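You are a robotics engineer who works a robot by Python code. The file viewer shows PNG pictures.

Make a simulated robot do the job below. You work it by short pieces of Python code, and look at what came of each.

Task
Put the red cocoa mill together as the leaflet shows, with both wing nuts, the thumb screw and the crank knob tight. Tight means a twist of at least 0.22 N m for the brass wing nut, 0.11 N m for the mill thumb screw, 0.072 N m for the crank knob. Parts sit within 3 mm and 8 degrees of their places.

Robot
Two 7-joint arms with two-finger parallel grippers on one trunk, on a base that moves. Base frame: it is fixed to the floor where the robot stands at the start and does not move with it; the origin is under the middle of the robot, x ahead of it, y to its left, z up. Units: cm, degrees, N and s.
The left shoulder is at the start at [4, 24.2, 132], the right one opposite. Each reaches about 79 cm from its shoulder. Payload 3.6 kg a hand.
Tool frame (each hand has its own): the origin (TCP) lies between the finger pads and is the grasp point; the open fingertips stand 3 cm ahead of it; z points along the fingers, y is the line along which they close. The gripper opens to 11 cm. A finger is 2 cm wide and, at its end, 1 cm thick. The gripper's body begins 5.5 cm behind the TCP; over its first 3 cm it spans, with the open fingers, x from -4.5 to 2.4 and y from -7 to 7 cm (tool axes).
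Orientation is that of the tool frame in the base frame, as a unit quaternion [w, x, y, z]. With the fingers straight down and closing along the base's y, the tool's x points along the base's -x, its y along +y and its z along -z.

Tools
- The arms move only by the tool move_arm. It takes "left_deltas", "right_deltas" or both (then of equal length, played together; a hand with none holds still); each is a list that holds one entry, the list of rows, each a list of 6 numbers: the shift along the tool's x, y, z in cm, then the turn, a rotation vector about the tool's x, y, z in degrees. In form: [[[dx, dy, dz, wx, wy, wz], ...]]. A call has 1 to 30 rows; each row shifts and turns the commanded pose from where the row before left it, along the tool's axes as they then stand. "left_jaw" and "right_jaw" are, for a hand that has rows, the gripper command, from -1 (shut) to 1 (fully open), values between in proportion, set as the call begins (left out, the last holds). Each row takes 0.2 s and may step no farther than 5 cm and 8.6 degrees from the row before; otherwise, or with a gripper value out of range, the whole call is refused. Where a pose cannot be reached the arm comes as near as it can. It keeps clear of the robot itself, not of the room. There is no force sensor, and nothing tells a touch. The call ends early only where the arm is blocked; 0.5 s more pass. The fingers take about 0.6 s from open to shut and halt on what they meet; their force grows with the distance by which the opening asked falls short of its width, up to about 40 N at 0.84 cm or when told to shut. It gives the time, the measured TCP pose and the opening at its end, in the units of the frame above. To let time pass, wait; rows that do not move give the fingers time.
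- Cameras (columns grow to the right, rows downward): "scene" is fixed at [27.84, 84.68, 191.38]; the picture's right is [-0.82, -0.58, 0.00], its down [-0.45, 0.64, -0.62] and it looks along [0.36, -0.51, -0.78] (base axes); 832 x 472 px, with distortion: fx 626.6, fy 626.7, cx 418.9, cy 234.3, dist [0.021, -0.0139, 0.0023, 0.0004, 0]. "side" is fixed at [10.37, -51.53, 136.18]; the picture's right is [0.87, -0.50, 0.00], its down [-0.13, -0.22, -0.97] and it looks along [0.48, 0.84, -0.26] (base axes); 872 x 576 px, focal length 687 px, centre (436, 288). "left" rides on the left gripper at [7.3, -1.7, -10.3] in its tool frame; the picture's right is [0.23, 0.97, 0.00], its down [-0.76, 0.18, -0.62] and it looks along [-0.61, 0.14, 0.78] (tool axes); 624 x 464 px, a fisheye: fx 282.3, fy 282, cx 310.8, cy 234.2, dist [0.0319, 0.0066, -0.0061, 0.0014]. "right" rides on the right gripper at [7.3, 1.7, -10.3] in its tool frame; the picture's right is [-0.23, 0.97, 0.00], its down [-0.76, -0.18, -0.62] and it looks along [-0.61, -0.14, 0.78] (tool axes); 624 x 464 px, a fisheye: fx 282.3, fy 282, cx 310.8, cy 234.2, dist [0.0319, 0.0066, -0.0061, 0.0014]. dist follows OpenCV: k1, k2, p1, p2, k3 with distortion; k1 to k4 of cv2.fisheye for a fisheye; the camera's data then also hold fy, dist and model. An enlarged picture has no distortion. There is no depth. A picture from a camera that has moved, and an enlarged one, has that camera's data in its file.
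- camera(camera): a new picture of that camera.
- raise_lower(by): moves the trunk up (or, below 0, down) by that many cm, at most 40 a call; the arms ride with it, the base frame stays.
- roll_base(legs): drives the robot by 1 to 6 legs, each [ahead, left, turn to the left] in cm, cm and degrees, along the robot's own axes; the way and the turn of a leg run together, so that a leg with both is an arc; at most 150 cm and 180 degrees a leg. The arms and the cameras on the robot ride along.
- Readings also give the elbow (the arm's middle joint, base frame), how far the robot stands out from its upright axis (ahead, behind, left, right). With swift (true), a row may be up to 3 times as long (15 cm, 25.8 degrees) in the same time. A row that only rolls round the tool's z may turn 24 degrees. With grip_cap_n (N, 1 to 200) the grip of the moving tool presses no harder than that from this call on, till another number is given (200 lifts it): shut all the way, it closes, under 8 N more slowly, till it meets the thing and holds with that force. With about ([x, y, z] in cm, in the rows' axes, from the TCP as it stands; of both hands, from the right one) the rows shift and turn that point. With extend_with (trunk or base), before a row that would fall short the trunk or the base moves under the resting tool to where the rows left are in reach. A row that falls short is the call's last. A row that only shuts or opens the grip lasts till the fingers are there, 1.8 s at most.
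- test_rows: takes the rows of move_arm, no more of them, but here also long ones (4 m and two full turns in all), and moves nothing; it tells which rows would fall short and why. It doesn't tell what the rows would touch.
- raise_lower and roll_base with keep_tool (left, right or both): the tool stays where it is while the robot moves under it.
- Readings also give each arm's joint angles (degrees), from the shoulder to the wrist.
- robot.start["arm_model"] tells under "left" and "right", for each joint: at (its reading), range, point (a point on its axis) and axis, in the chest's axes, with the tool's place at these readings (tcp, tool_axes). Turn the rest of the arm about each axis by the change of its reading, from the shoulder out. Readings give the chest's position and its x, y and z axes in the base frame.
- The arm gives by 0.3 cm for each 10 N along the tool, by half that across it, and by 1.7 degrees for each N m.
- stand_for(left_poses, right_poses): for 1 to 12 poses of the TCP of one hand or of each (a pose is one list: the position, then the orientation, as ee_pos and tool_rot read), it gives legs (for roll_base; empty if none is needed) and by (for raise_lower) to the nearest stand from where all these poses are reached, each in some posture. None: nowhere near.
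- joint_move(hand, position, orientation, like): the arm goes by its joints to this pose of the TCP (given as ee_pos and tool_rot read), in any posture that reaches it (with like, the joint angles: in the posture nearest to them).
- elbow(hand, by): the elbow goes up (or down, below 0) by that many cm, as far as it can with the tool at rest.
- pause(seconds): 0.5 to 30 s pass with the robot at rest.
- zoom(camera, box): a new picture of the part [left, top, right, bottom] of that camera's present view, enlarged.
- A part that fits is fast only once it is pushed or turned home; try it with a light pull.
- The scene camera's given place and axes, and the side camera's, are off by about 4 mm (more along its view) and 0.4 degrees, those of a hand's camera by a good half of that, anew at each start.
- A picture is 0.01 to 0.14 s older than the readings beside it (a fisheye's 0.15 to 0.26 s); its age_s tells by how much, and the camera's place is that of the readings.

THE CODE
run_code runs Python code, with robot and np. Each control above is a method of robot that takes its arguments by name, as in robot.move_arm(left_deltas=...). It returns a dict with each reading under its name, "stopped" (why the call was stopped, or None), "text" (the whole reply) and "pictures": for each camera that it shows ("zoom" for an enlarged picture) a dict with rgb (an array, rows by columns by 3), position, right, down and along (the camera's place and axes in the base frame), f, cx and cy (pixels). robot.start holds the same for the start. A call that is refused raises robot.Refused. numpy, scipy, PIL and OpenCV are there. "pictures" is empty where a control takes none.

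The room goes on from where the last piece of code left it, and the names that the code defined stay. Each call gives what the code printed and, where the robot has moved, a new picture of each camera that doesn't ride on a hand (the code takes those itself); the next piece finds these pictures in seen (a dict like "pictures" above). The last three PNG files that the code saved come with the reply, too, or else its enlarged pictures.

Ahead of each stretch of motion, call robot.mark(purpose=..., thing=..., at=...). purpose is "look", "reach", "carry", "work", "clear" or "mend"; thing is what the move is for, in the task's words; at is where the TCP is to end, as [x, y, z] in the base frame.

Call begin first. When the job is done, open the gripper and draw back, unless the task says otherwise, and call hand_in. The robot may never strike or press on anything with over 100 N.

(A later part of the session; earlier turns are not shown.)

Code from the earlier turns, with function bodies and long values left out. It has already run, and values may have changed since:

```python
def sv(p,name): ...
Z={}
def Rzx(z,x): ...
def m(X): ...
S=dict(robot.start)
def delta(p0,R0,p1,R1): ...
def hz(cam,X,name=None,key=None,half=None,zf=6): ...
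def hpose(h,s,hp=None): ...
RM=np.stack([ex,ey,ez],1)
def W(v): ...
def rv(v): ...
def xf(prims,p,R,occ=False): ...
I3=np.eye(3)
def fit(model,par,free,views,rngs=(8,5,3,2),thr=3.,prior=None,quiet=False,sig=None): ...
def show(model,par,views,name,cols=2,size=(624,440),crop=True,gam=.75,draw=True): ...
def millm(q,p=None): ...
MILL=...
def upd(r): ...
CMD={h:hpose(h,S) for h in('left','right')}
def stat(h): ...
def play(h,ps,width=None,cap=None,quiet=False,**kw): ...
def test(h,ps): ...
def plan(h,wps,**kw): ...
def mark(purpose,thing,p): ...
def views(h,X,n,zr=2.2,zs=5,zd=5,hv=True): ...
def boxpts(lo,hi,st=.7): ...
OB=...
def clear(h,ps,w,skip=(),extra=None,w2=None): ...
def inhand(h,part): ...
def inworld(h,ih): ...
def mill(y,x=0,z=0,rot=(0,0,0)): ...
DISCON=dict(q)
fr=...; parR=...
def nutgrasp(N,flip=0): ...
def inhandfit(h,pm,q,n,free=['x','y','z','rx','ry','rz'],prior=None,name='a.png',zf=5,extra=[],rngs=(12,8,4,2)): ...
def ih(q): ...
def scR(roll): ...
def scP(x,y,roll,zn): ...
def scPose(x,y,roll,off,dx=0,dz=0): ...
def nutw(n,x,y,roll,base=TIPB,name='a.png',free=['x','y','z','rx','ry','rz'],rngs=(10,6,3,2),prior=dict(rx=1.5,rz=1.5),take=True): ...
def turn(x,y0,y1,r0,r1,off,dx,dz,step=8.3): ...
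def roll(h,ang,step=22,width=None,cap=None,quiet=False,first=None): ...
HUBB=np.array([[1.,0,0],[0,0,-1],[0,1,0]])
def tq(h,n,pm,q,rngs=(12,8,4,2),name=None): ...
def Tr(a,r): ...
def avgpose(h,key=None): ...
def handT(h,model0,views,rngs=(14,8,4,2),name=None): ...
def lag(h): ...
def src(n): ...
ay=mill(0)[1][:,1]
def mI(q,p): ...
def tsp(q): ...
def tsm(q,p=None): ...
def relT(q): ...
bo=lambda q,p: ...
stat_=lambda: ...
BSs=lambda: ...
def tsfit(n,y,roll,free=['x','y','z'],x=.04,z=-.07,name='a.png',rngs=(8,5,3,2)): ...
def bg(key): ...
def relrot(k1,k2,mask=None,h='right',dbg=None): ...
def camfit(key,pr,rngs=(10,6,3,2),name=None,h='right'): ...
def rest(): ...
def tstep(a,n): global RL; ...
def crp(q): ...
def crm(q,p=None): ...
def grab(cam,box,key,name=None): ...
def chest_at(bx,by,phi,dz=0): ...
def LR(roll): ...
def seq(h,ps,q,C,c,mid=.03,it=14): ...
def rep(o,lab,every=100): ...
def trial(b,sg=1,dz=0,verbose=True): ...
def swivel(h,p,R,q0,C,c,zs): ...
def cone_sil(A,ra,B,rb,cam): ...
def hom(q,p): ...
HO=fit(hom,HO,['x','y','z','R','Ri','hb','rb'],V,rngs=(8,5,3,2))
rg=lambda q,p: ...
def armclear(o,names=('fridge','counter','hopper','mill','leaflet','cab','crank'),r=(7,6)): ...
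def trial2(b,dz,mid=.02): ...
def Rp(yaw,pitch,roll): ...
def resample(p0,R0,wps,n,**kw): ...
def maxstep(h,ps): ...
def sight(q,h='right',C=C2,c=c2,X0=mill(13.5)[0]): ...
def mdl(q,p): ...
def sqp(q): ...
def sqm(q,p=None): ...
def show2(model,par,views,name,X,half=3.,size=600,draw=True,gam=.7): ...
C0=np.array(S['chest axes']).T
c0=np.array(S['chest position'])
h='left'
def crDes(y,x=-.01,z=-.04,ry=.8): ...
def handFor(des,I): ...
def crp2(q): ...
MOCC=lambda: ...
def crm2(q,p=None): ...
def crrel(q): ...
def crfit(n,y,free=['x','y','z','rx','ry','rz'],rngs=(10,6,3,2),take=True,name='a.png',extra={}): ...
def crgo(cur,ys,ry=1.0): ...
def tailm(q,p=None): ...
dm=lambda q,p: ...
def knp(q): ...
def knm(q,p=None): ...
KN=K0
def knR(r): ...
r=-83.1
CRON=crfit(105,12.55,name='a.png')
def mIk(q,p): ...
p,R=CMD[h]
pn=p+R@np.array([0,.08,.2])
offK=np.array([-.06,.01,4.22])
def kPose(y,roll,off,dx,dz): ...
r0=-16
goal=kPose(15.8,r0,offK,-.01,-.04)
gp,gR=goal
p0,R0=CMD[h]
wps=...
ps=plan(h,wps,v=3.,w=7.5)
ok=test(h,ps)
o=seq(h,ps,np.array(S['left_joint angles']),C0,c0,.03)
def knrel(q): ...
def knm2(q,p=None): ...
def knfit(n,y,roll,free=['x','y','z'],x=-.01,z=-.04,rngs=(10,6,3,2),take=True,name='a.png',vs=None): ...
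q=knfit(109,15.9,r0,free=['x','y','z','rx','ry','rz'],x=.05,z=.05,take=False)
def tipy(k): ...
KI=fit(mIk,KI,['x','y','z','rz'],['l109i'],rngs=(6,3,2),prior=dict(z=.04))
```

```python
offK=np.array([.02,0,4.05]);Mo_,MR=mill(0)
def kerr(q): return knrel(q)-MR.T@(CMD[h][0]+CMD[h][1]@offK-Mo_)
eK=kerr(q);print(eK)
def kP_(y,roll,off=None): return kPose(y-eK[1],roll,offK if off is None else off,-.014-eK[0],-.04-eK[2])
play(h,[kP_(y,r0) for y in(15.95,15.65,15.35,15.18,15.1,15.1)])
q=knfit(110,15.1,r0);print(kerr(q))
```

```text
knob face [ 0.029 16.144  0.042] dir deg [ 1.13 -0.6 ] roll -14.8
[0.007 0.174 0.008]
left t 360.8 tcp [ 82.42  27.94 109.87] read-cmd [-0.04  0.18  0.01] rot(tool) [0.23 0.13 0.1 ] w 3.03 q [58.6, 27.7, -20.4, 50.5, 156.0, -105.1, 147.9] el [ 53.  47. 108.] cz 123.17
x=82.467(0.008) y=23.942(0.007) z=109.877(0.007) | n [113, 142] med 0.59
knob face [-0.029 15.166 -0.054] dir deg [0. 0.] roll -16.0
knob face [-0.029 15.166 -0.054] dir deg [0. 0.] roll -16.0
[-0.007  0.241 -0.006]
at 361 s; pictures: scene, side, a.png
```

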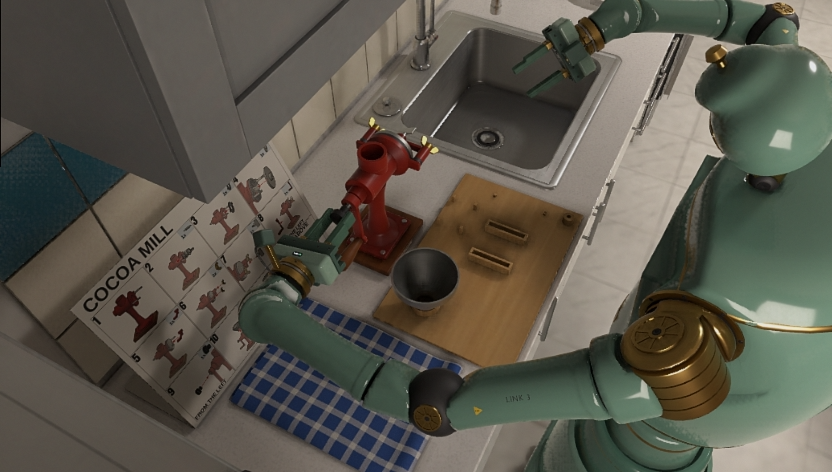

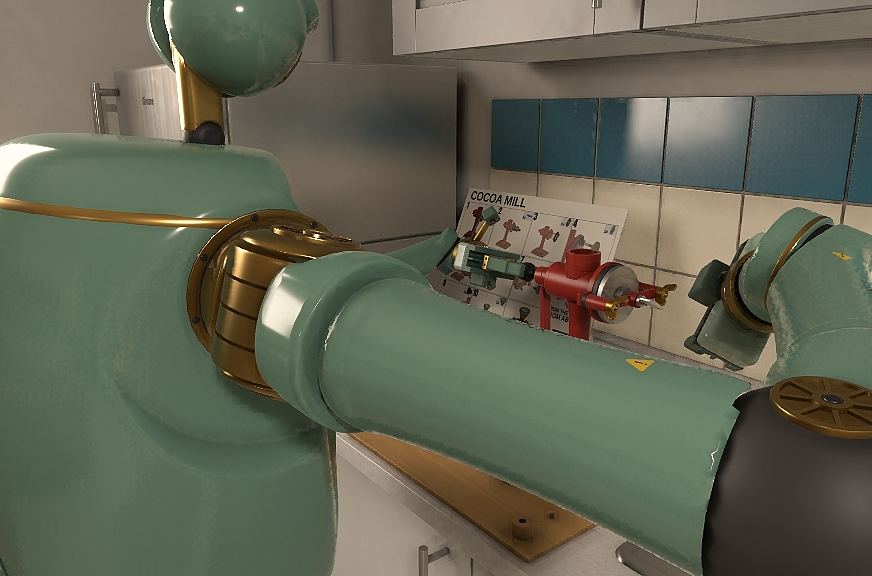

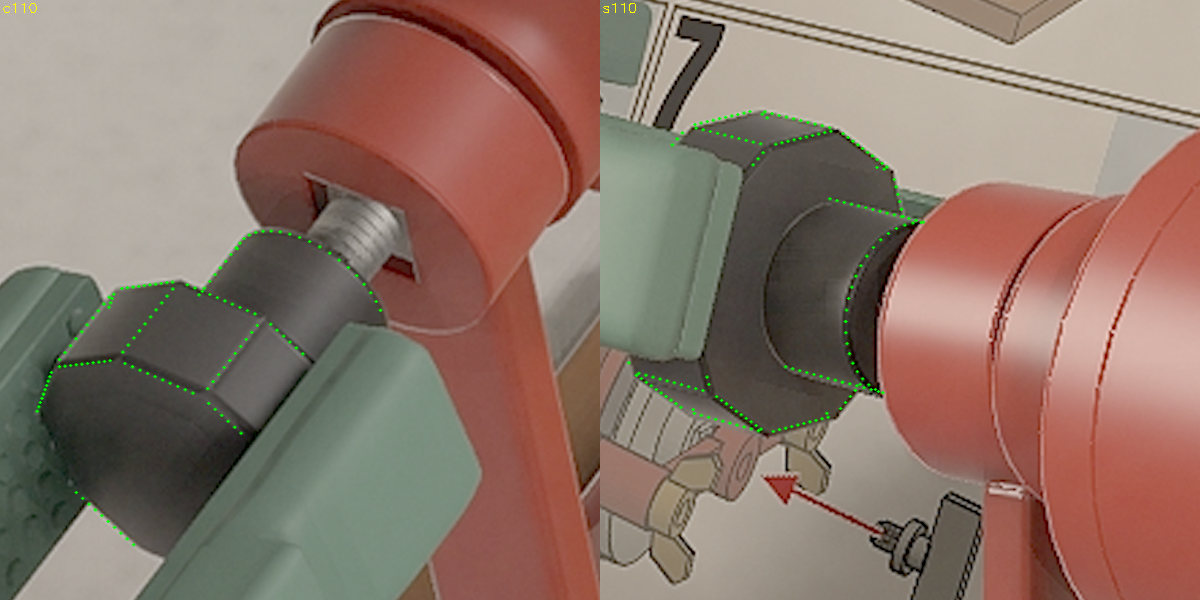

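```python
D0=dict(DISCON,x=82.56,z=109.85)
def discy(n,take=True):
    if take: hz('side',mill(-2)[0],None,f's{n}d',zf=6)
    a=fit(dm,dict(D0,y=DY0 if 'DY0' in globals() else 7.2),['y'],[f's{n}d'],rngs=(8,4,2),quiet=True);return a['y']
DY0=discy(103,False);DYn=fit(dm,D0,['y'],['s91'],rngs=(5,3,2))['y'];print('disc y at home',DYn,'after crank',DY0,'now',discy(110))
eK=kerr(q);mark('work','crank knob',kP_(14.05,r0)[0])
play(h,[kP_(y,r0) for y in(15.02,14.85,14.68,14.55,14.46,14.42,14.42)])
q=knfit(111,14.44,r0);print(kerr(q),'disc shift',discy(111)-DYn)
```

```text
y=7.239(0.007) | n [123] med 0.48
disc y at home 7.239268004580936 after crank 7.155798086295753 now 7.151087521752107
knob face [-0.029 15.166 -0.054] dir deg [0. 0.] roll -16.0
left t 362.3 tcp [ 82.39  27.29 109.94] read-cmd [-0.09  0.29  0.06] rot(tool) [0.17 0.19 0.14] w 3.03 q [58.6, 27.2, -20.5, 51.0, 155.3, -104.2, 147.7] el [ 54.  46. 108.] cz 123.12
x=82.502(0.008) y=23.378(0.007) z=109.909(0.006) | n [112, 112] med 0.52
knob face [ 0.004 14.603 -0.022] dir deg [0. 0.] roll -16.0
knob face [ 0.004 14.603 -0.022] dir deg [0. 0.] roll -16.0
[0.011 0.423 0.012] disc shift -0.07153912511522265
at 362 s; pictures: scene, side, a.png
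```

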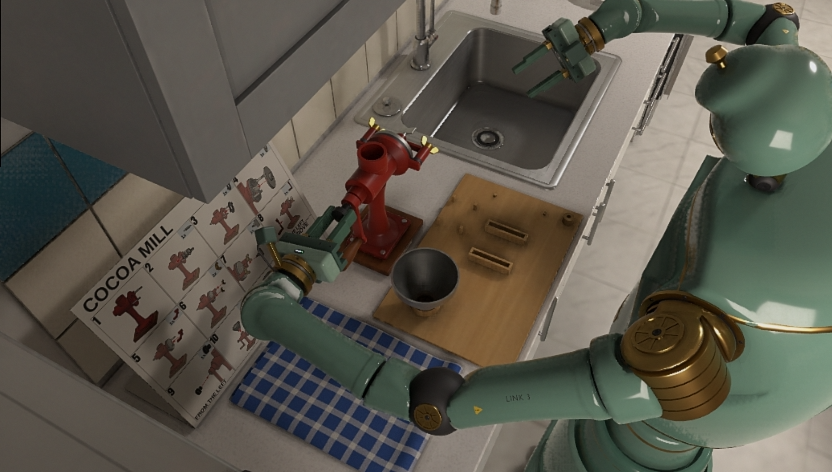

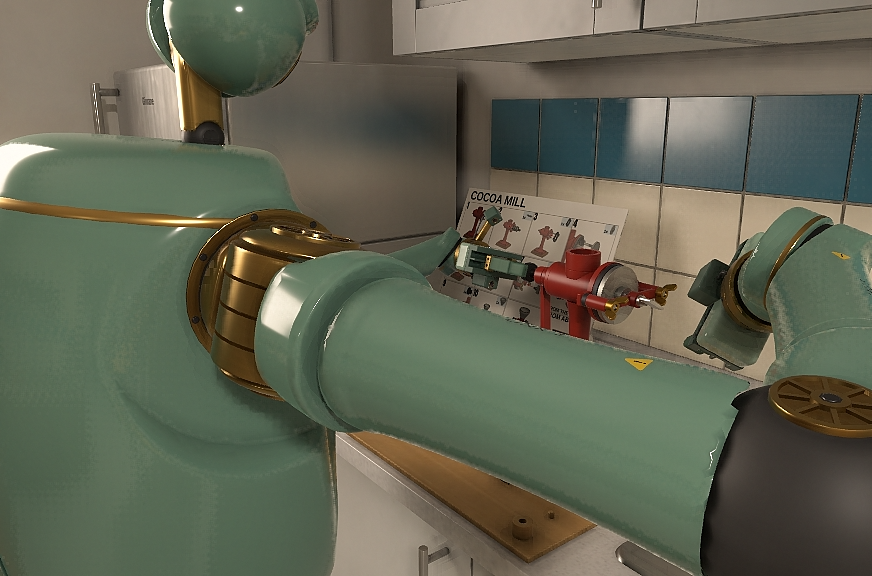

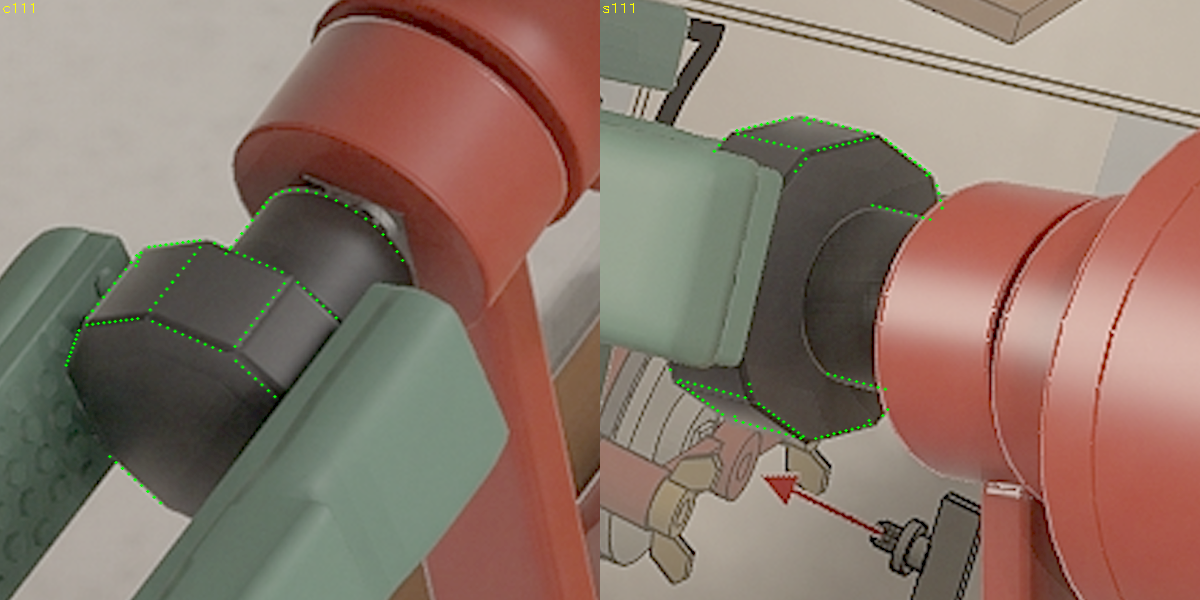

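```python
rest_=None
CRN=crfit(112,12.6,name='a.png',rngs=(12,8,4,2))
cP,cR=fr(CRN)
def hopOB(q):
    o,R=fr(q);d=-R[:,2];out=[('cyl',o,o+d*1.4,6.1)]
    for a in np.arange(1.4,7.4,.5): out.append(('cyl',o+d*a,o+d*(a+.5),6.1-(a-1.4)*.577))
    return out+[('cyl',o+d*7.4,o+d*9.3,2.8)]
OB['hopper']=hopOB(HO);OB['crank']=crm(CRN)
def leftsweep(y,w):
    w=w/2;f=lambda a,b,r:('cyl',mill(y+4.05-b,0,0)[0],mill(y+4.05-a,0,0)[0],r)
    return [f(0,3,np.hypot(w+1.1,1)),f(-5.5,0,np.hypot(w+1.65,1.25)),f(-12,-5.5,7.3),f(-14,-9,10.8),f(-25,-12,5.2)]
OB['left']=leftsweep(14.03,4.0)
def holdPose(d,t,pitch):
    A=cP+cR@np.array([d,-.33,0]);R=mill(0)[1]@rv([0,pitch,0])@Rzx([1,0,0],[0,0,1]);return A-t*R[:,2],R
sv_=CMD['right']
for d,t,pi_ in[(8.2,2.1,33),(8.2,2.1,28),(7.8,2.1,30),(8.2,2.3,38)]:
    hp=holdPose(d,t,pi_);CMD['right']=hp;print(d,t,pi_,m(hp[0]).round(1),end=' ');clear('right',[hp],2.4,skip=('sock',))
CMD['right']=sv_
```

```text
x=82.491(0.007) y=21.430(0.007) z=109.925(0.007) rx=-3.171(0.097) ry=-0.093(0.090) rz=-0.172(0.326) | n [134, 88] med 0.47
inner face [-0.012 12.655 -0.006] outer [-0.007 14.152 -0.089] rot(mill x,y,z) [-3.17  0.72 -0.2 ]
8.2 2.1 33 [ 80.6  21.3 102.9] clearance {'mill': (2.15, 0), 'hopper': (1.63, 0), 'crank': (0.7, 0), 'left': (1.72, 0)} of 1
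8.2 2.1 28 [ 80.5  21.3 102.7] clearance {'mill': (2.21, 0), 'hopper': (0.74, 0), 'crank': (0.75, 0), 'left': (2.37, 0)} of 1
7.8 2.1 30 [ 80.6  21.3 103.2] clearance {'mill': (2.2, 0), 'hopper': (1.49, 0), 'crank': (0.79, 0), 'left': (1.96, 0)} of 1
8.2 2.3 38 [ 80.6  21.3 103.1] clearance {'mill': (2.14, 0), 'hopper': (2.64, 0), 'crank': (0.79, 0), 'left': (1.16, 0)} of 1
at 362 s; pictures: a.png
```

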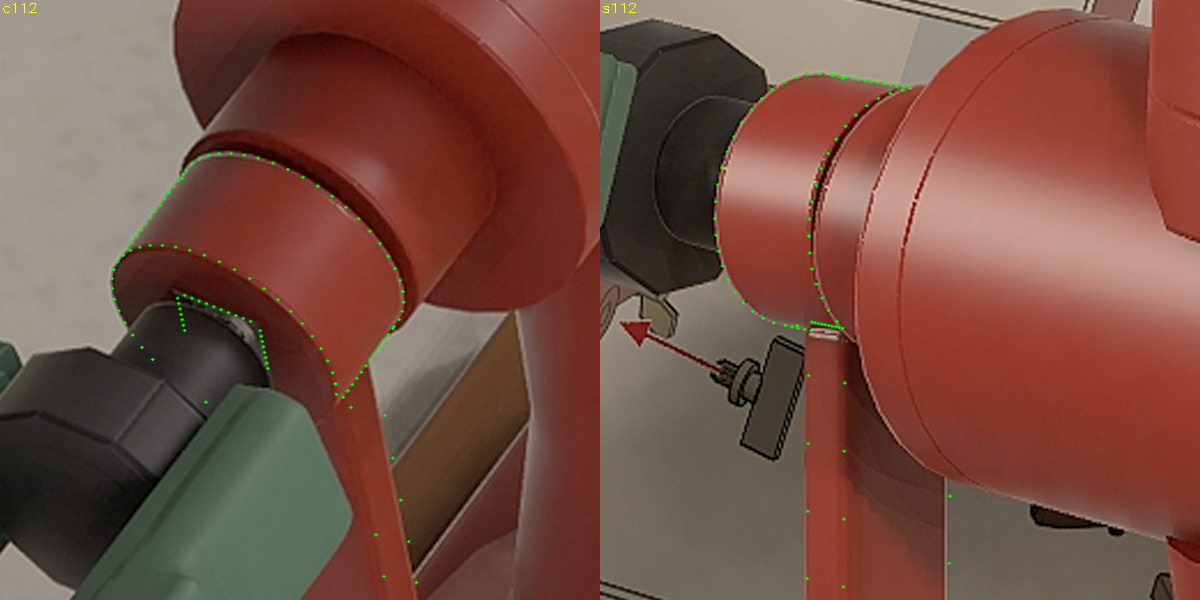

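```python
del OB['left']
def kturn(y0,y1,a,b,step=8.3,off=None):
    n=max(1,int(np.ceil(abs(b-a)/step)));return [kP_(y0+(y1-y0)*i/n,a+(b-a)*i/n,off) for i in range(1,n+1)]
ps=kturn(14.42,14.31,r0,r0+324)
test(h,ps);clear(h,ps,3.05,skip=('sock',))
play(h,kturn(14.42,14.41,r0,r0+30,step=6)+[kP_(14.41,r0+30)]);RL=r0+30
q=knfit(113,14.58,RL);CRx=crfit(113,12.62,take=False,name='b.png',rngs=(12,8,4,2));print('disc',discy(113)-DYn)
```

```text
20 rows: every row is in reach
clearance {'leaflet': (2.48, 34), 'mill': (2.62, 39), 'auger': (1.1, 34), 'tail': (1.16, 39), 'crank': (0.89, 38)} of 40
left t 363.8 tcp [ 82.34  27.25 109.96] read-cmd [-0.14  0.26  0.08] rot(tool) [ 0.19  0.13 -0.14] w 3.03 q [57.2, 22.7, -9.6, 51.3, 148.1, -110.4, 123.5] el [ 53.  45. 107.] cz 123.12
x=82.475(0.006) y=23.274(0.005) z=109.898(0.005) | n [173, 105] med 0.45
knob face [-0.023 14.499 -0.033] dir deg [0. 0.] roll 14.0
x=82.478(0.007) y=21.406(0.006) z=109.911(0.006) rx=-2.117(0.108) ry=-1.774(0.080) rz=-0.123(0.315) | n [164, 90] med 0.51
inner face [-0.025 12.631 -0.02 ] outer [-0.021 14.13  -0.075] rot(mill x,y,z) [-2.12 -0.97 -0.14]
disc -0.14589834269408541
at 364 s; pictures: scene, side, a.png, b.png
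```

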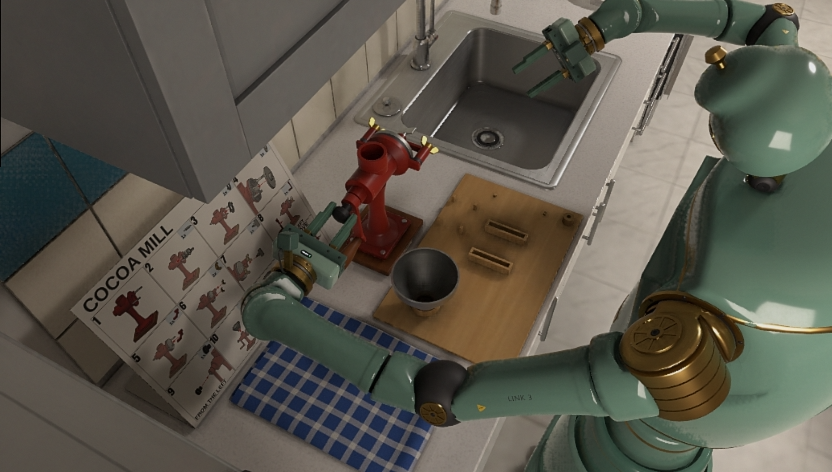

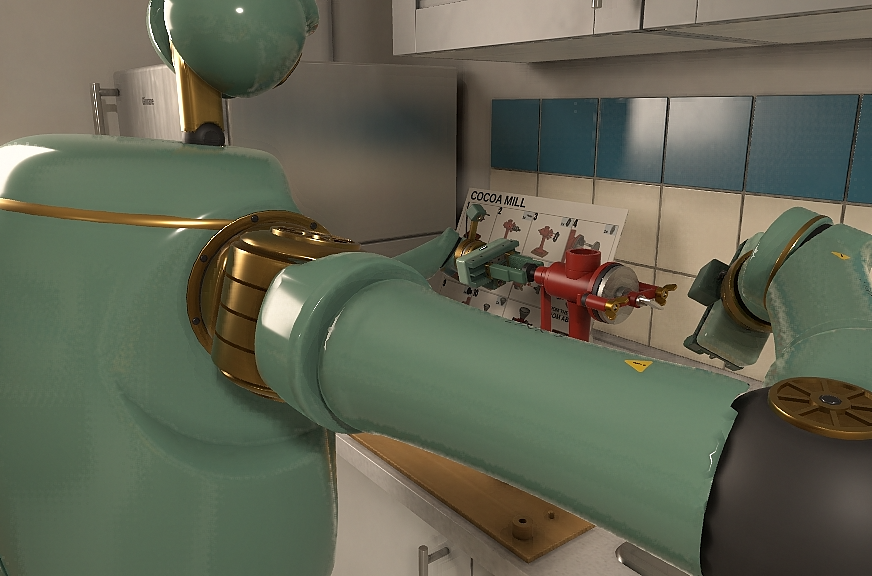

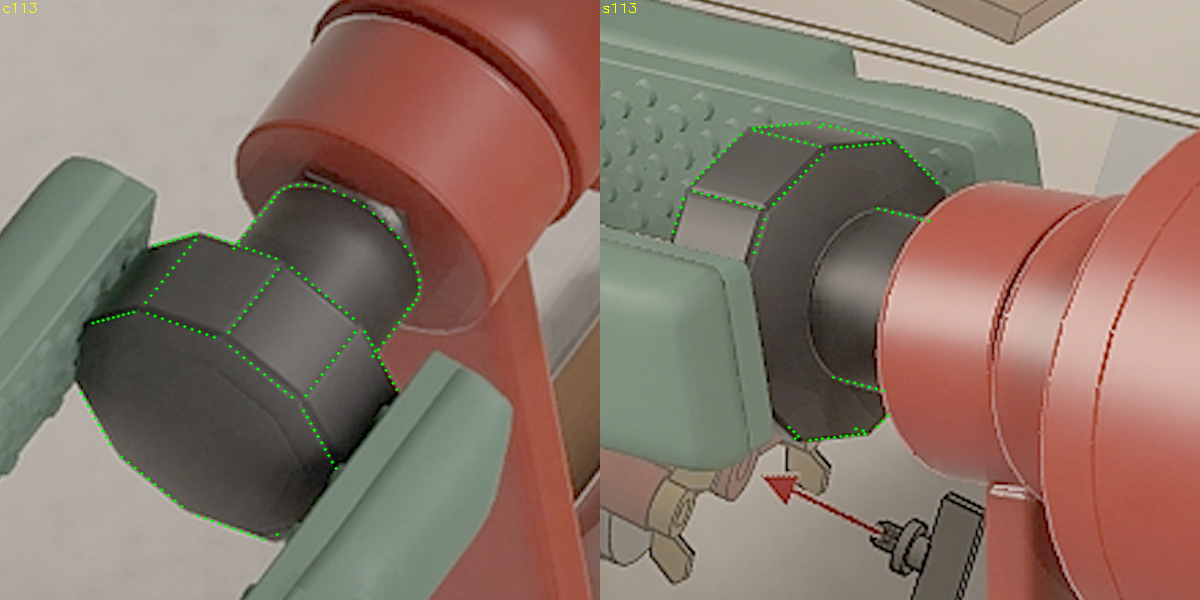

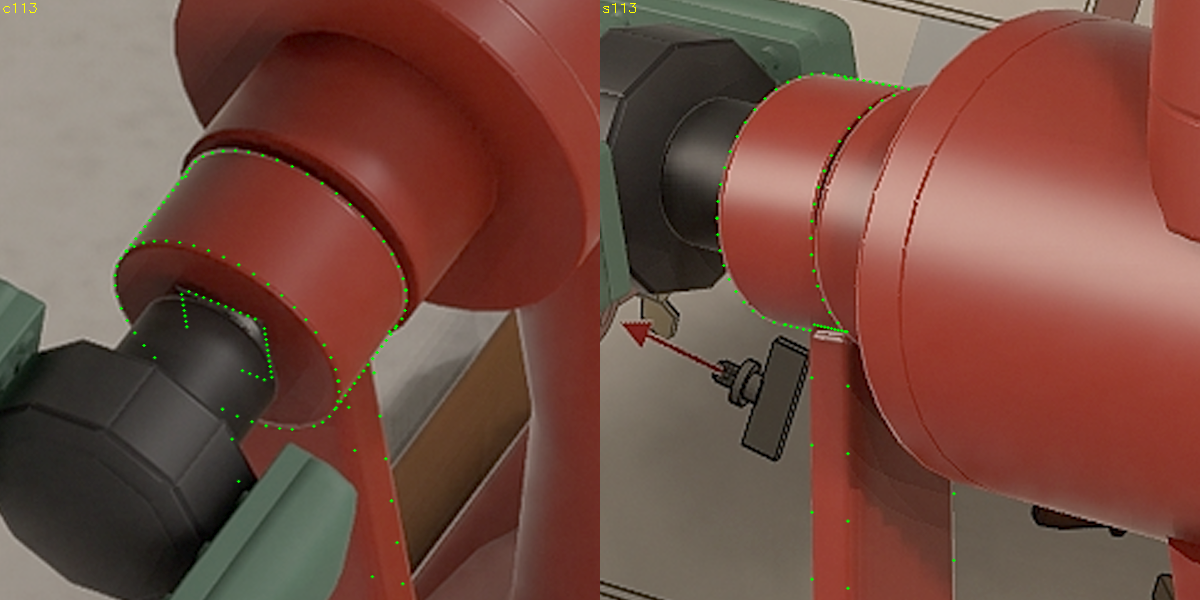

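```python
def kroll(ang,step=20,width=None,cap=None,first=None):
    """pure roll with a slow end and a settling row"""
    global RL
    p,R=CMD[h];n=int(np.ceil(abs(ang)/step))+1;wt=np.ones(n);wt[0]=wt[-1]=.5
    rows=[[0,0,0,0,0,float(x)] for x in wt/wt.sum()*ang];args={};pre_=[]
    if width is not None: args[h+'_jaw']=float(np.clip(2*width/11-1,-1,1));pre_=[[0.]*6]*(3 if width==0 else 2)
    if first is not None: pre_=pre_+[delta(p,R,*first)];p,R=first
    if cap is not None: args['grip_cap_n']=cap
    args[h+'_deltas']=[pre_+rows+[[0.]*6]]
    r=upd(robot.move_arm(**args));CMD[h]=(p,R@rv([0,0,ang]));RL+=ang
    if r.get('stopped'): print(r['text'])
    stat(h)
def kcheck(n,y,name='a.png'):
    q=knfit(n,y,RL,name=name);c=crfit(n,12.6,take=False,name=None,rngs=(14,8,4,2));d=discy(n)-DYn
    print('RL',RL,'disc %.3f'%d,'knob on auger %.3f'%(knrel(q)[1]-d));return q,c
kroll(294,step=14)
q,c_=kcheck(114,14.42)
```

```text
left t 368.6 tcp [ 82.34  27.12 109.99] read-cmd [-0.15  0.12  0.11] rot(tool) [0.08 0.27 0.09] w 3.03 q [61.3, 3.3, 33.9, 51.6, 126.9, -145.7, -147.8] el [ 55.  36. 107.] cz 123.1
x=82.479(0.008) y=23.128(0.009) z=109.898(0.008) | n [68, 87] med 0.50
knob face [-0.019 14.352 -0.033] dir deg [0. 0.] roll -52.0
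x=82.481(0.007) y=21.406(0.009) z=109.891(0.007) rx=-2.215(0.106) ry=-1.893(0.107) rz=-0.122(0.391) | n [126, 78] med 0.59
inner face [-0.022 12.631 -0.04 ] outer [-0.018 14.13  -0.098] rot(mill x,y,z) [-2.22 -1.09 -0.14]
knob face [-0.019 14.352 -0.033] dir deg [0. 0.] roll -52.0
RL 308 disc -0.206 knob on auger 14.558
at 369 s; pictures: scene, side, a.png
```

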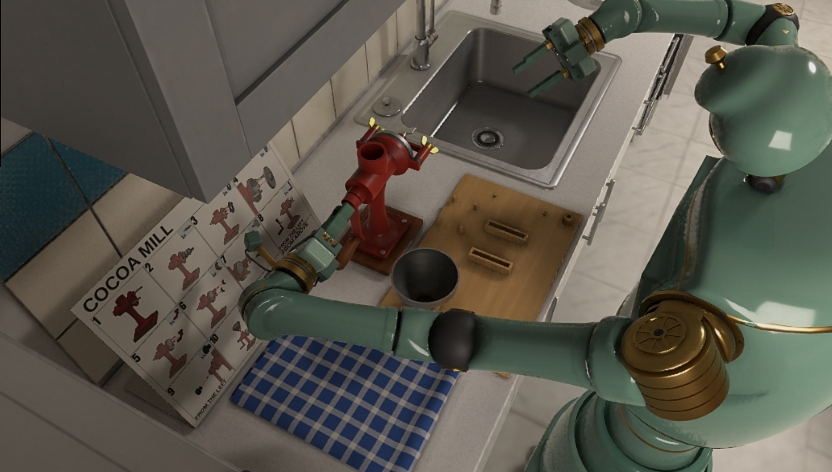

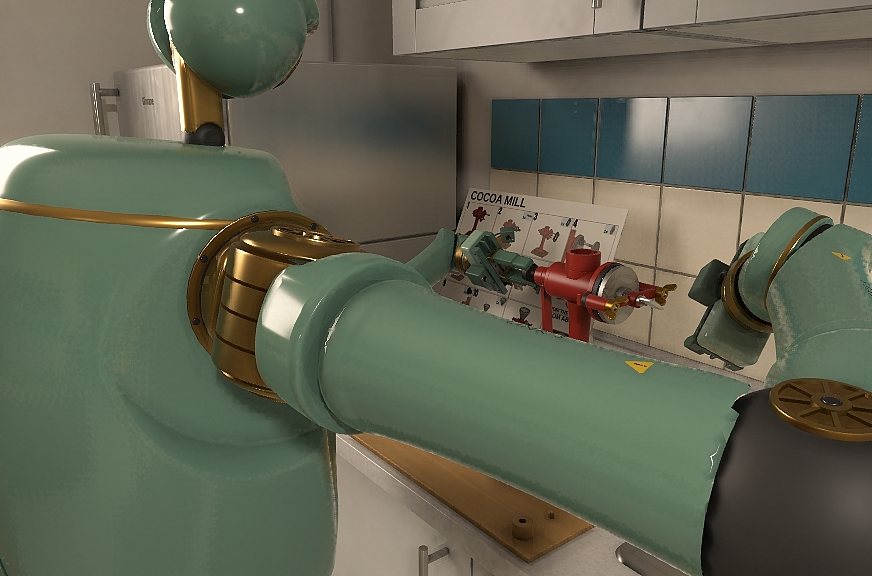

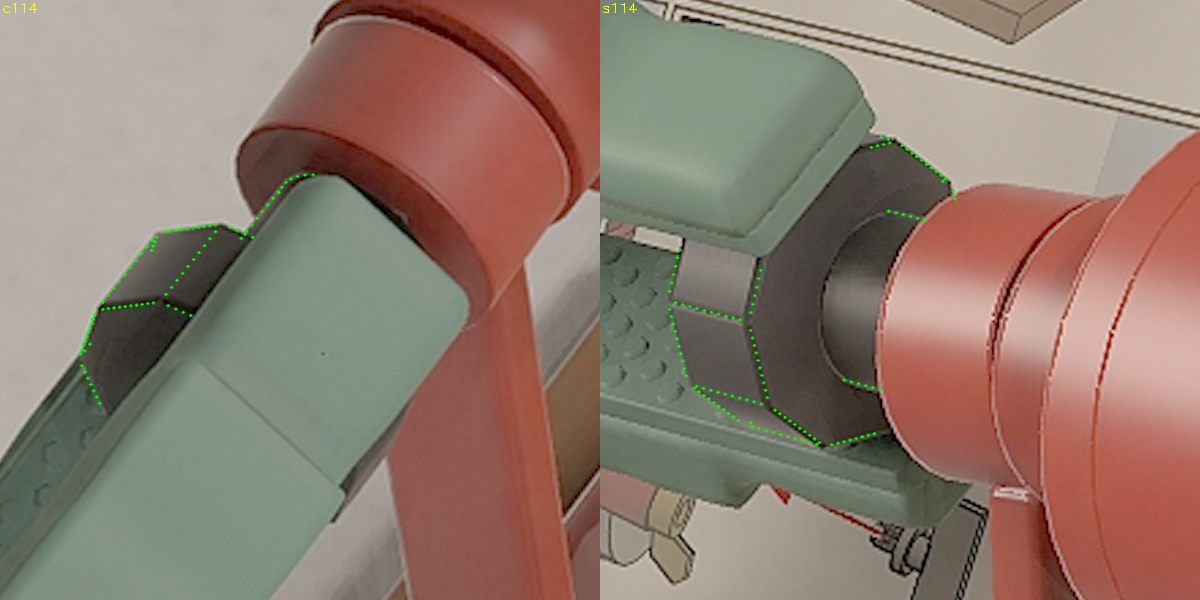

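```python
kroll(-288,width=4.0,step=22)
hz(h,inworld(h,(np.array([0,0,2.5]),I3))[0],None,'l115i',zf=4.5)
KI2=fit(mIk,dict(KI,x=0.,y=0.,z=4.05,rz=0.),['x','y','z','rz'],['l115i'],rngs=(10,6,3,2),prior=dict(z=.04))
show(mIk,KI2,['l115i'],'b.png',size=(500,500),crop=False)
if abs(KI2['x'])<.15 and abs(KI2['y'])<.12 and abs(KI2['rz'])<4:
    kroll(288,width=0,step=20)
    q,c_=kcheck(115,14.35)
```

```text
left t 372.9 tcp [ 82.29  27.18 109.99] read-cmd [-0.19  0.18  0.11] rot(tool) [ 0.04 -0.09 -0.03] w 4.03 q [57.7, 24.9, -14.8, 51.6, 151.3, -107.1, 114.9] el [ 53.  45. 107.] cz 123.11
x=0.219(0.007) y=0.023(0.003) z=3.987(0.012) rz=-0.219(0.166) | n [167] med 0.41
at 373 s; pictures: scene, side, b.png
```

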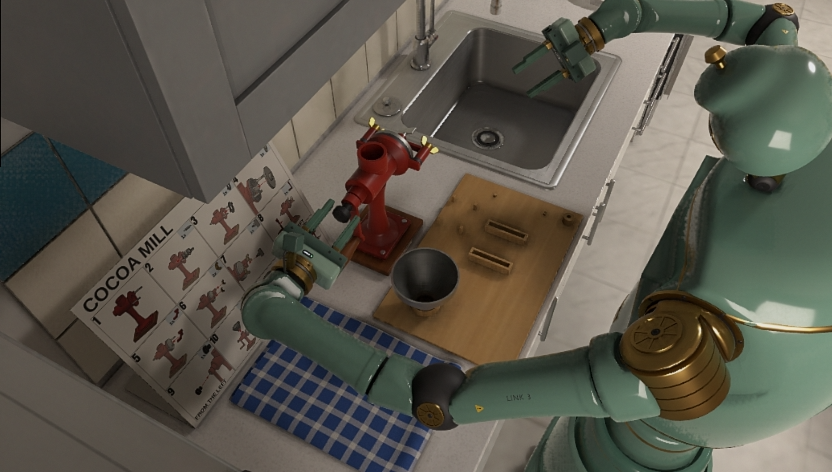

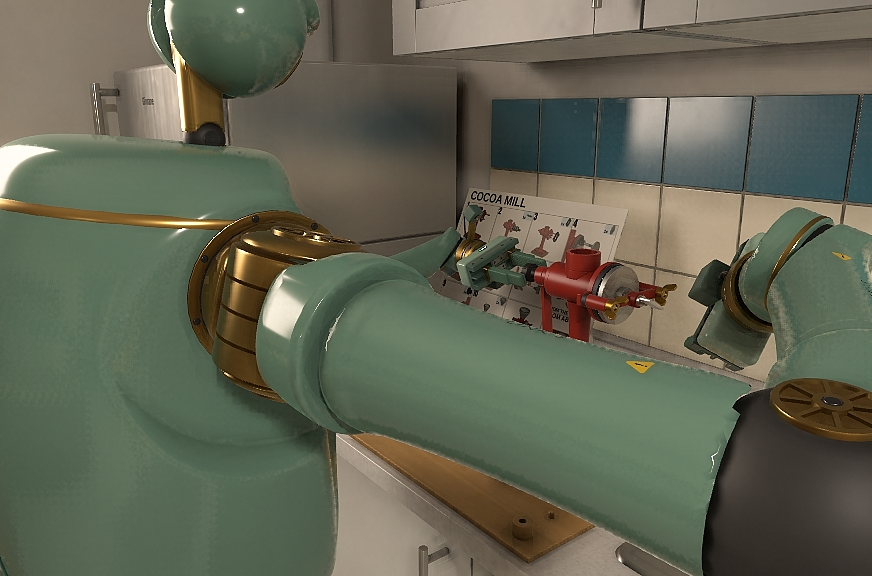

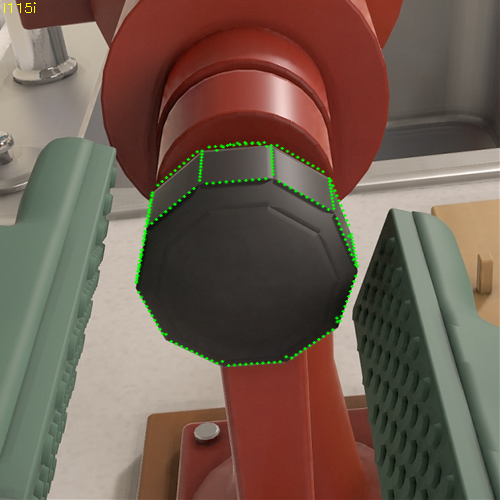

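```python
q=knfit(115,14.35,RL,free=['x','y','z','rx','ry','rz']);print('disc',discy(115)-DYn)
hz(h,mill(11)[0],None,'l115m',zf=2.6)
prL=millm(MILL)+xf(crp(CRN)[:1],*fr(CRN),True)+xf(knp(KN),*fr(q))
avgpose(h,'l115m')
handT(h,prL,['l115m','l115i'],rngs=(12,8,4,2));print(inhand(h,fr(q))[0])
show(lambda a,p:prL,{},['l115m','l115i'],'b.png',size=(600,600),crop=False)
print(MR.T@(hpose(h,S)[0]+hpose(h,S)[1]@[0,0,4.05]-Mo_))
```

```text
x=82.475(0.008) y=23.121(0.005) z=109.930(0.010) rx=-0.664(0.256) ry=0.325(0.291) rz=0.081(0.235) | n [232, 123] med 0.46
knob face [-0.023 14.346 -0.001] dir deg [-0.08 -0.66] roll 19.7
disc -0.2067847078751317
hx=0.234(0.002) hy=0.078(0.008) hz=-0.182(0.004) | n [414, 253] med 0.57
left true [ 82.53  27.22 109.81] true-cmd [ 0.05  0.23 -0.07] rot(M) [0.03 0.01 0.11]
[0.143 0.032 4.102]
[ 0.056 14.398 -0.125]
at 373 s; pictures: a.png, b.png
```

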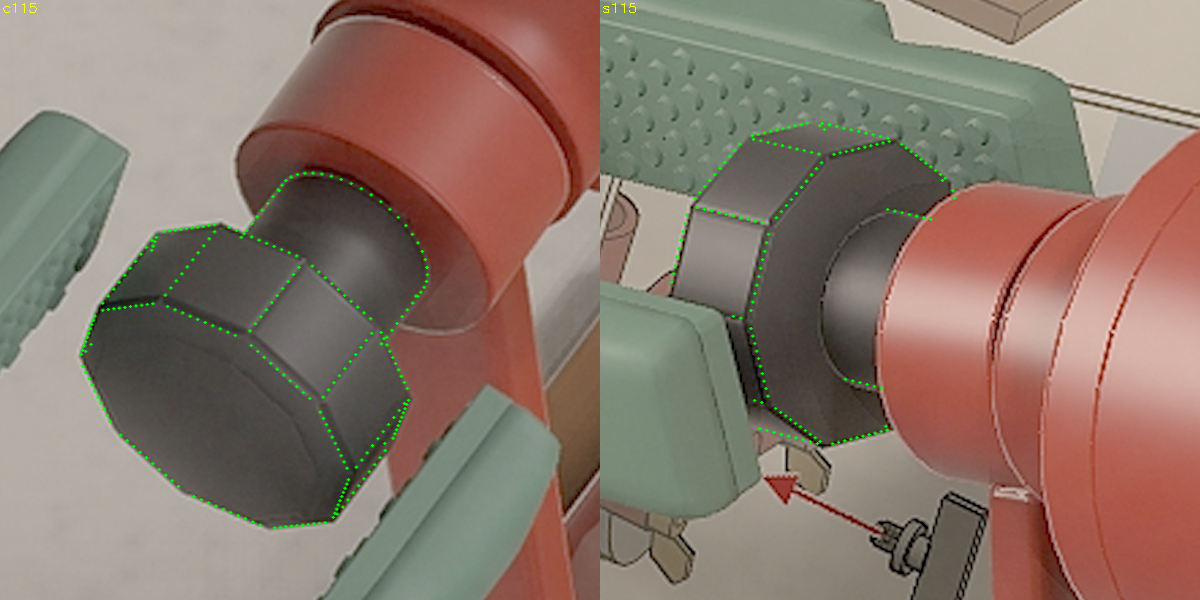

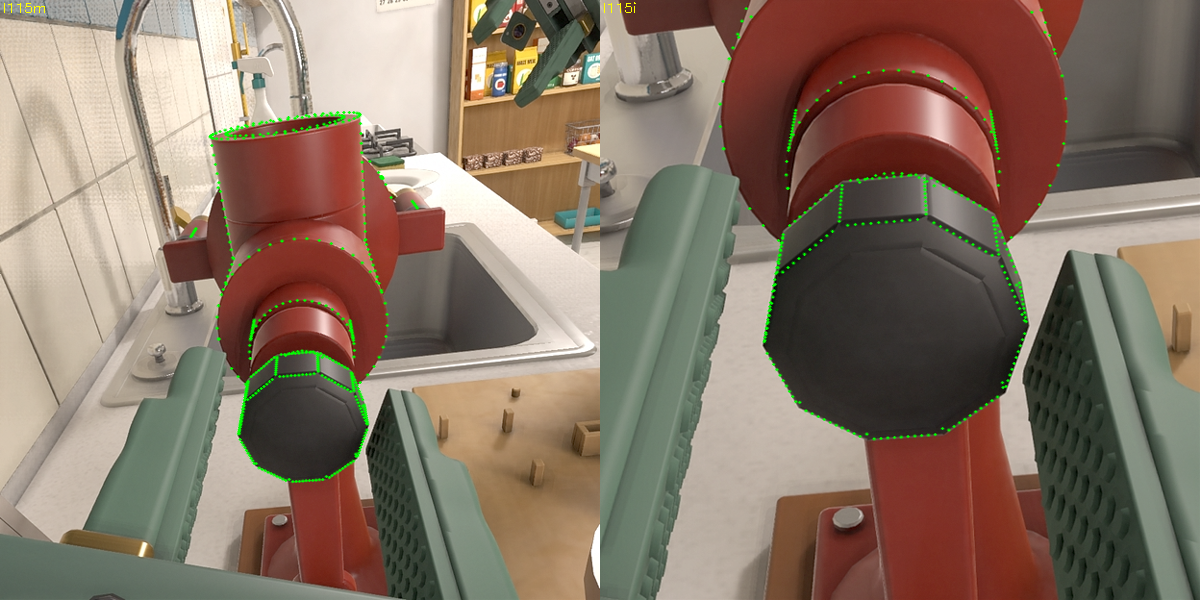

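```python
p,R=CMD[h]
kroll(288,width=0,step=20,first=(p+MR@np.array([-.05,0,.07]),R))
q,c_=kcheck(116,14.35)
```

```text
left t 377.7 tcp [ 82.3   27.11 110.  ] read-cmd [-0.13  0.12  0.05] rot(tool) [0.41 0.24 0.18] w 2.99 q [61.7, 2.6, 35.4, 51.7, 126.5, -147.5, -146.7] el [ 55.  36. 107.] cz 123.22
x=82.456(0.010) y=23.073(0.012) z=109.932(0.009) | n [63, 94] med 0.56
knob face [-0.042 14.298  0.001] dir deg [0. 0.] roll -52.0
x=82.500(0.008) y=21.430(0.011) z=109.875(0.009) rx=-1.195(0.155) ry=-0.325(0.073) rz=1.561(0.528) | n [102, 74] med 0.58
inner face [-0.003 12.655 -0.056] outer [-0.044 14.154 -0.088] rot(mill x,y,z) [-1.21  0.48  1.55]
knob face [-0.042 14.298  0.001] dir deg [0. 0.] roll -52.0
RL 308 disc -0.180 knob on auger 14.478
at 378 s; pictures: scene, side, a.png
```

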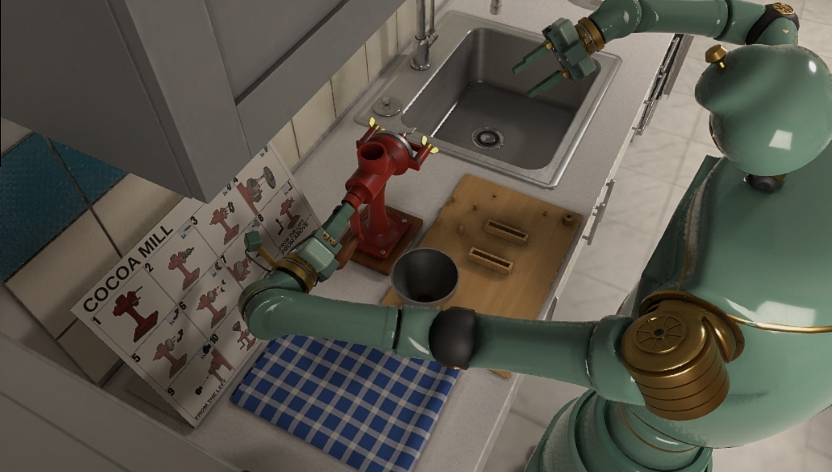

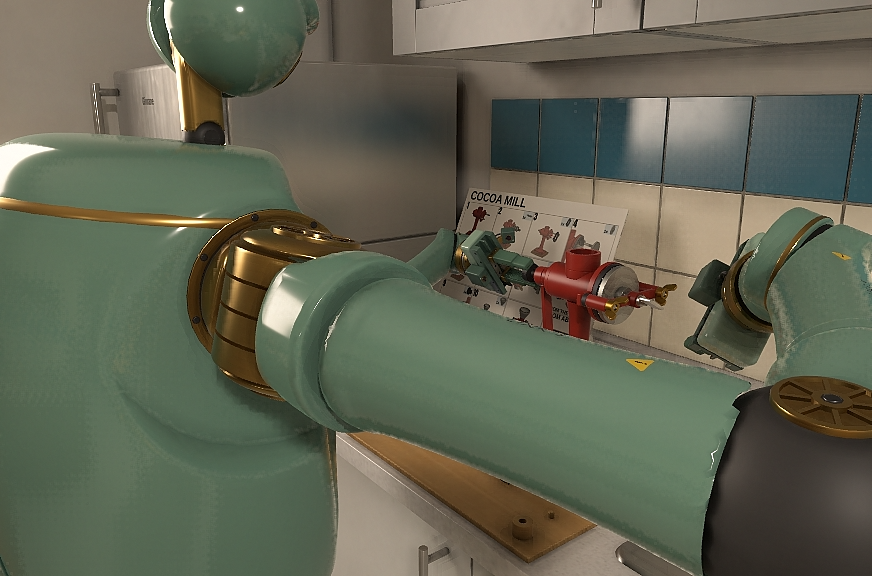

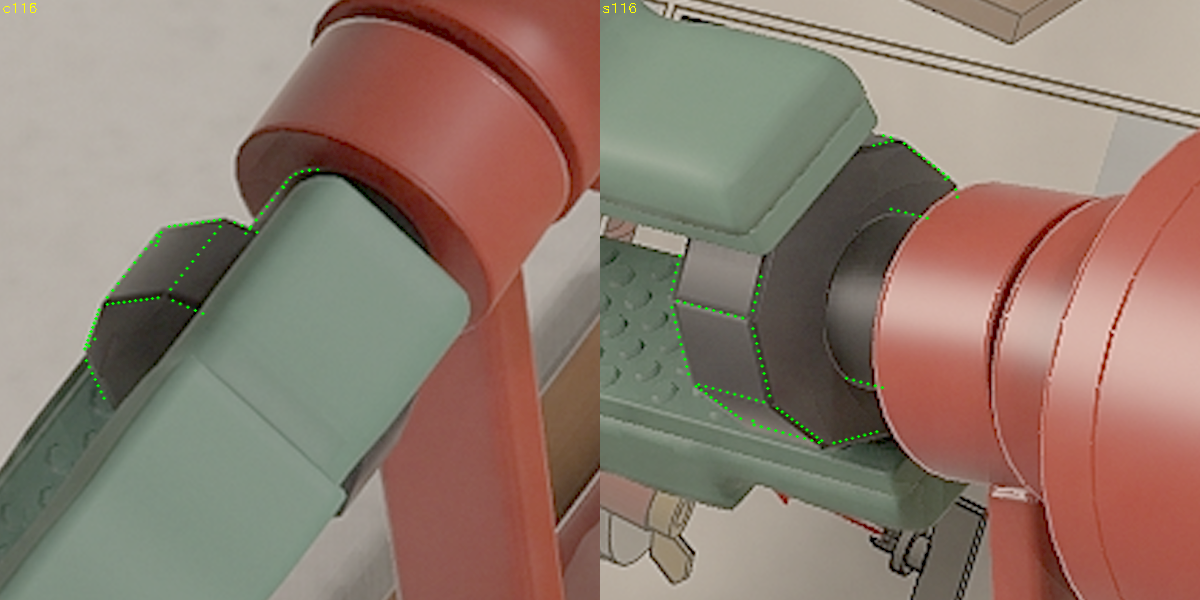

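```python
p,R=CMD[h]
kroll(-288,width=4.0,step=22,first=(p+MR@np.array([.015,0,-.02]),R))
p,R=CMD[h]
kroll(288,width=0,step=20,first=(p+MR@np.array([0,.1,0]),R))
q,c_=kcheck(117,14.3)
```

```text
left t 382.2 tcp [ 82.42  27.19 110.07] read-cmd [-0.03  0.2   0.14] rot(tool) [ 0.23  0.04 -0.22] w 4.01 q [57.5, 24.7, -14.3, 51.6, 150.9, -107.1, 115.2] el [ 53.  46. 107.] cz 123.17
left t 387.1 tcp [ 82.53  27.11 109.95] read-cmd [0.08 0.01 0.02] rot(tool) [0.48 0.22 0.36] w 3.06 q [60.8, 3.9, 32.6, 51.9, 127.2, -144.4, -148.7] el [ 55.  37. 107.] cz 123.23
x=82.481(0.008) y=23.107(0.010) z=109.894(0.009) | n [64, 94] med 0.51
knob face [-0.017 14.332 -0.037] dir deg [0. 0.] roll -52.0
x=82.447(0.009) y=21.521(0.009) z=109.893(0.008) rx=-2.066(0.115) ry=-2.465(0.077) rz=0.594(0.435) | n [119, 70] med 0.57
inner face [-0.056 12.746 -0.038] outer [-0.07  14.245 -0.092] rot(mill x,y,z) [-2.08 -1.66  0.57]
knob face [-0.017 14.332 -0.037] dir deg [0. 0.] roll -52.0
RL 308 disc 0.000 knob on auger 14.332
at 387 s; pictures: scene, side, a.png
```

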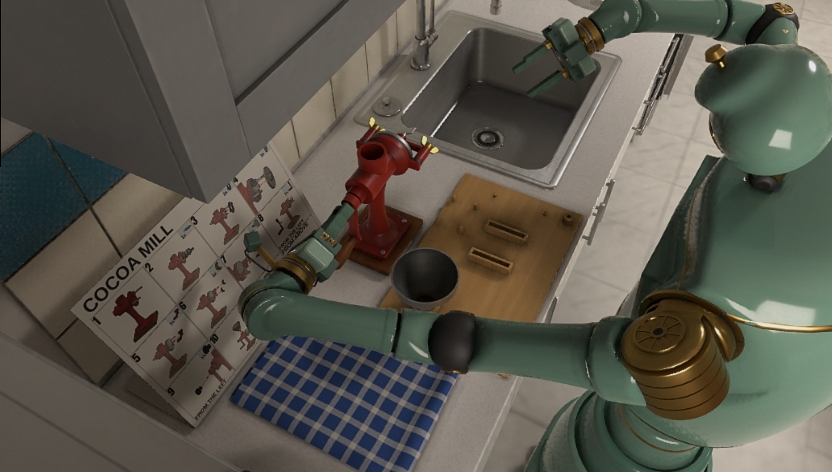

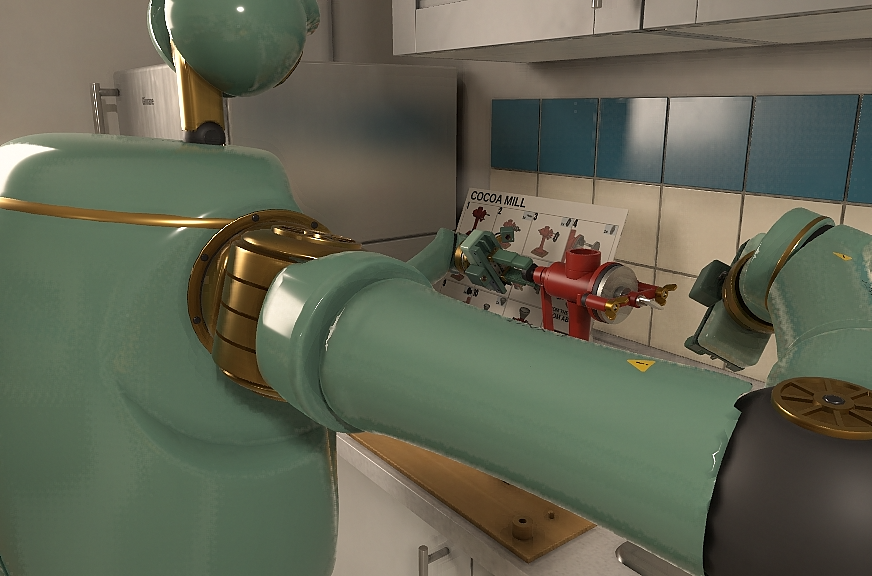

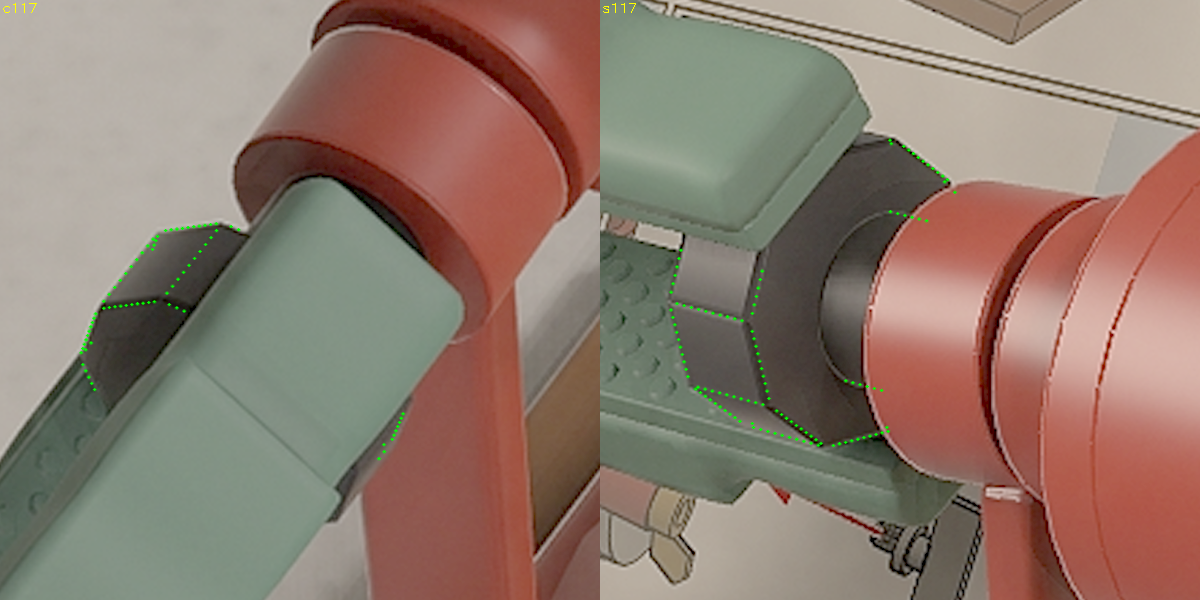

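```python
kroll(-288,width=4.0,step=22)
p,R=CMD[h]
kroll(288,width=0,step=18,first=(p+MR@np.array([0,-.05,0]),R))
q,c_=kcheck(118,14.24)
X=mill(13,0,-5)[0];hz('scene',X,None,'c118w',zf=5)
show(crm2,c_,['c118w','s118'],'b.png',crop=False)
```

```text
left t 391.1 tcp [ 82.48  27.11 109.91] read-cmd [ 0.03  0.02 -0.02] rot(tool) [ 0.25 -0.25 -0.14] w 3.95 q [57.3, 24.3, -13.0, 51.7, 150.0, -107.9, 115.8] el [ 53.  45. 107.] cz 123.21
left t 396.1 tcp [ 82.43  27.11 110.05] read-cmd [-0.03  0.06  0.12] rot(tool) [0.33 0.01 0.26] w 2.97 q [61.2, 3.4, 33.5, 52.0, 127.2, -145.8, -147.5] el [ 55.  36. 107.] cz 123.06
x=82.481(0.008) y=23.026(0.009) z=109.912(0.007) | n [70, 84] med 0.48
knob face [-0.018 14.25  -0.019] dir deg [0. 0.] roll -52.0
x=82.447(0.008) y=21.446(0.009) z=109.892(0.007) rx=-1.339(0.123) ry=-2.238(0.136) rz=0.980(0.418) | n [108, 73] med 0.47
inner face [-0.056 12.671 -0.039] outer [-0.081 14.17  -0.075] rot(mill x,y,z) [-1.35 -1.43  0.97]
knob face [-0.018 14.25  -0.019] dir deg [0. 0.] roll -52.0
RL 308 disc 0.007 knob on auger 14.244
at 396 s; pictures: scene, side, a.png, b.png
```

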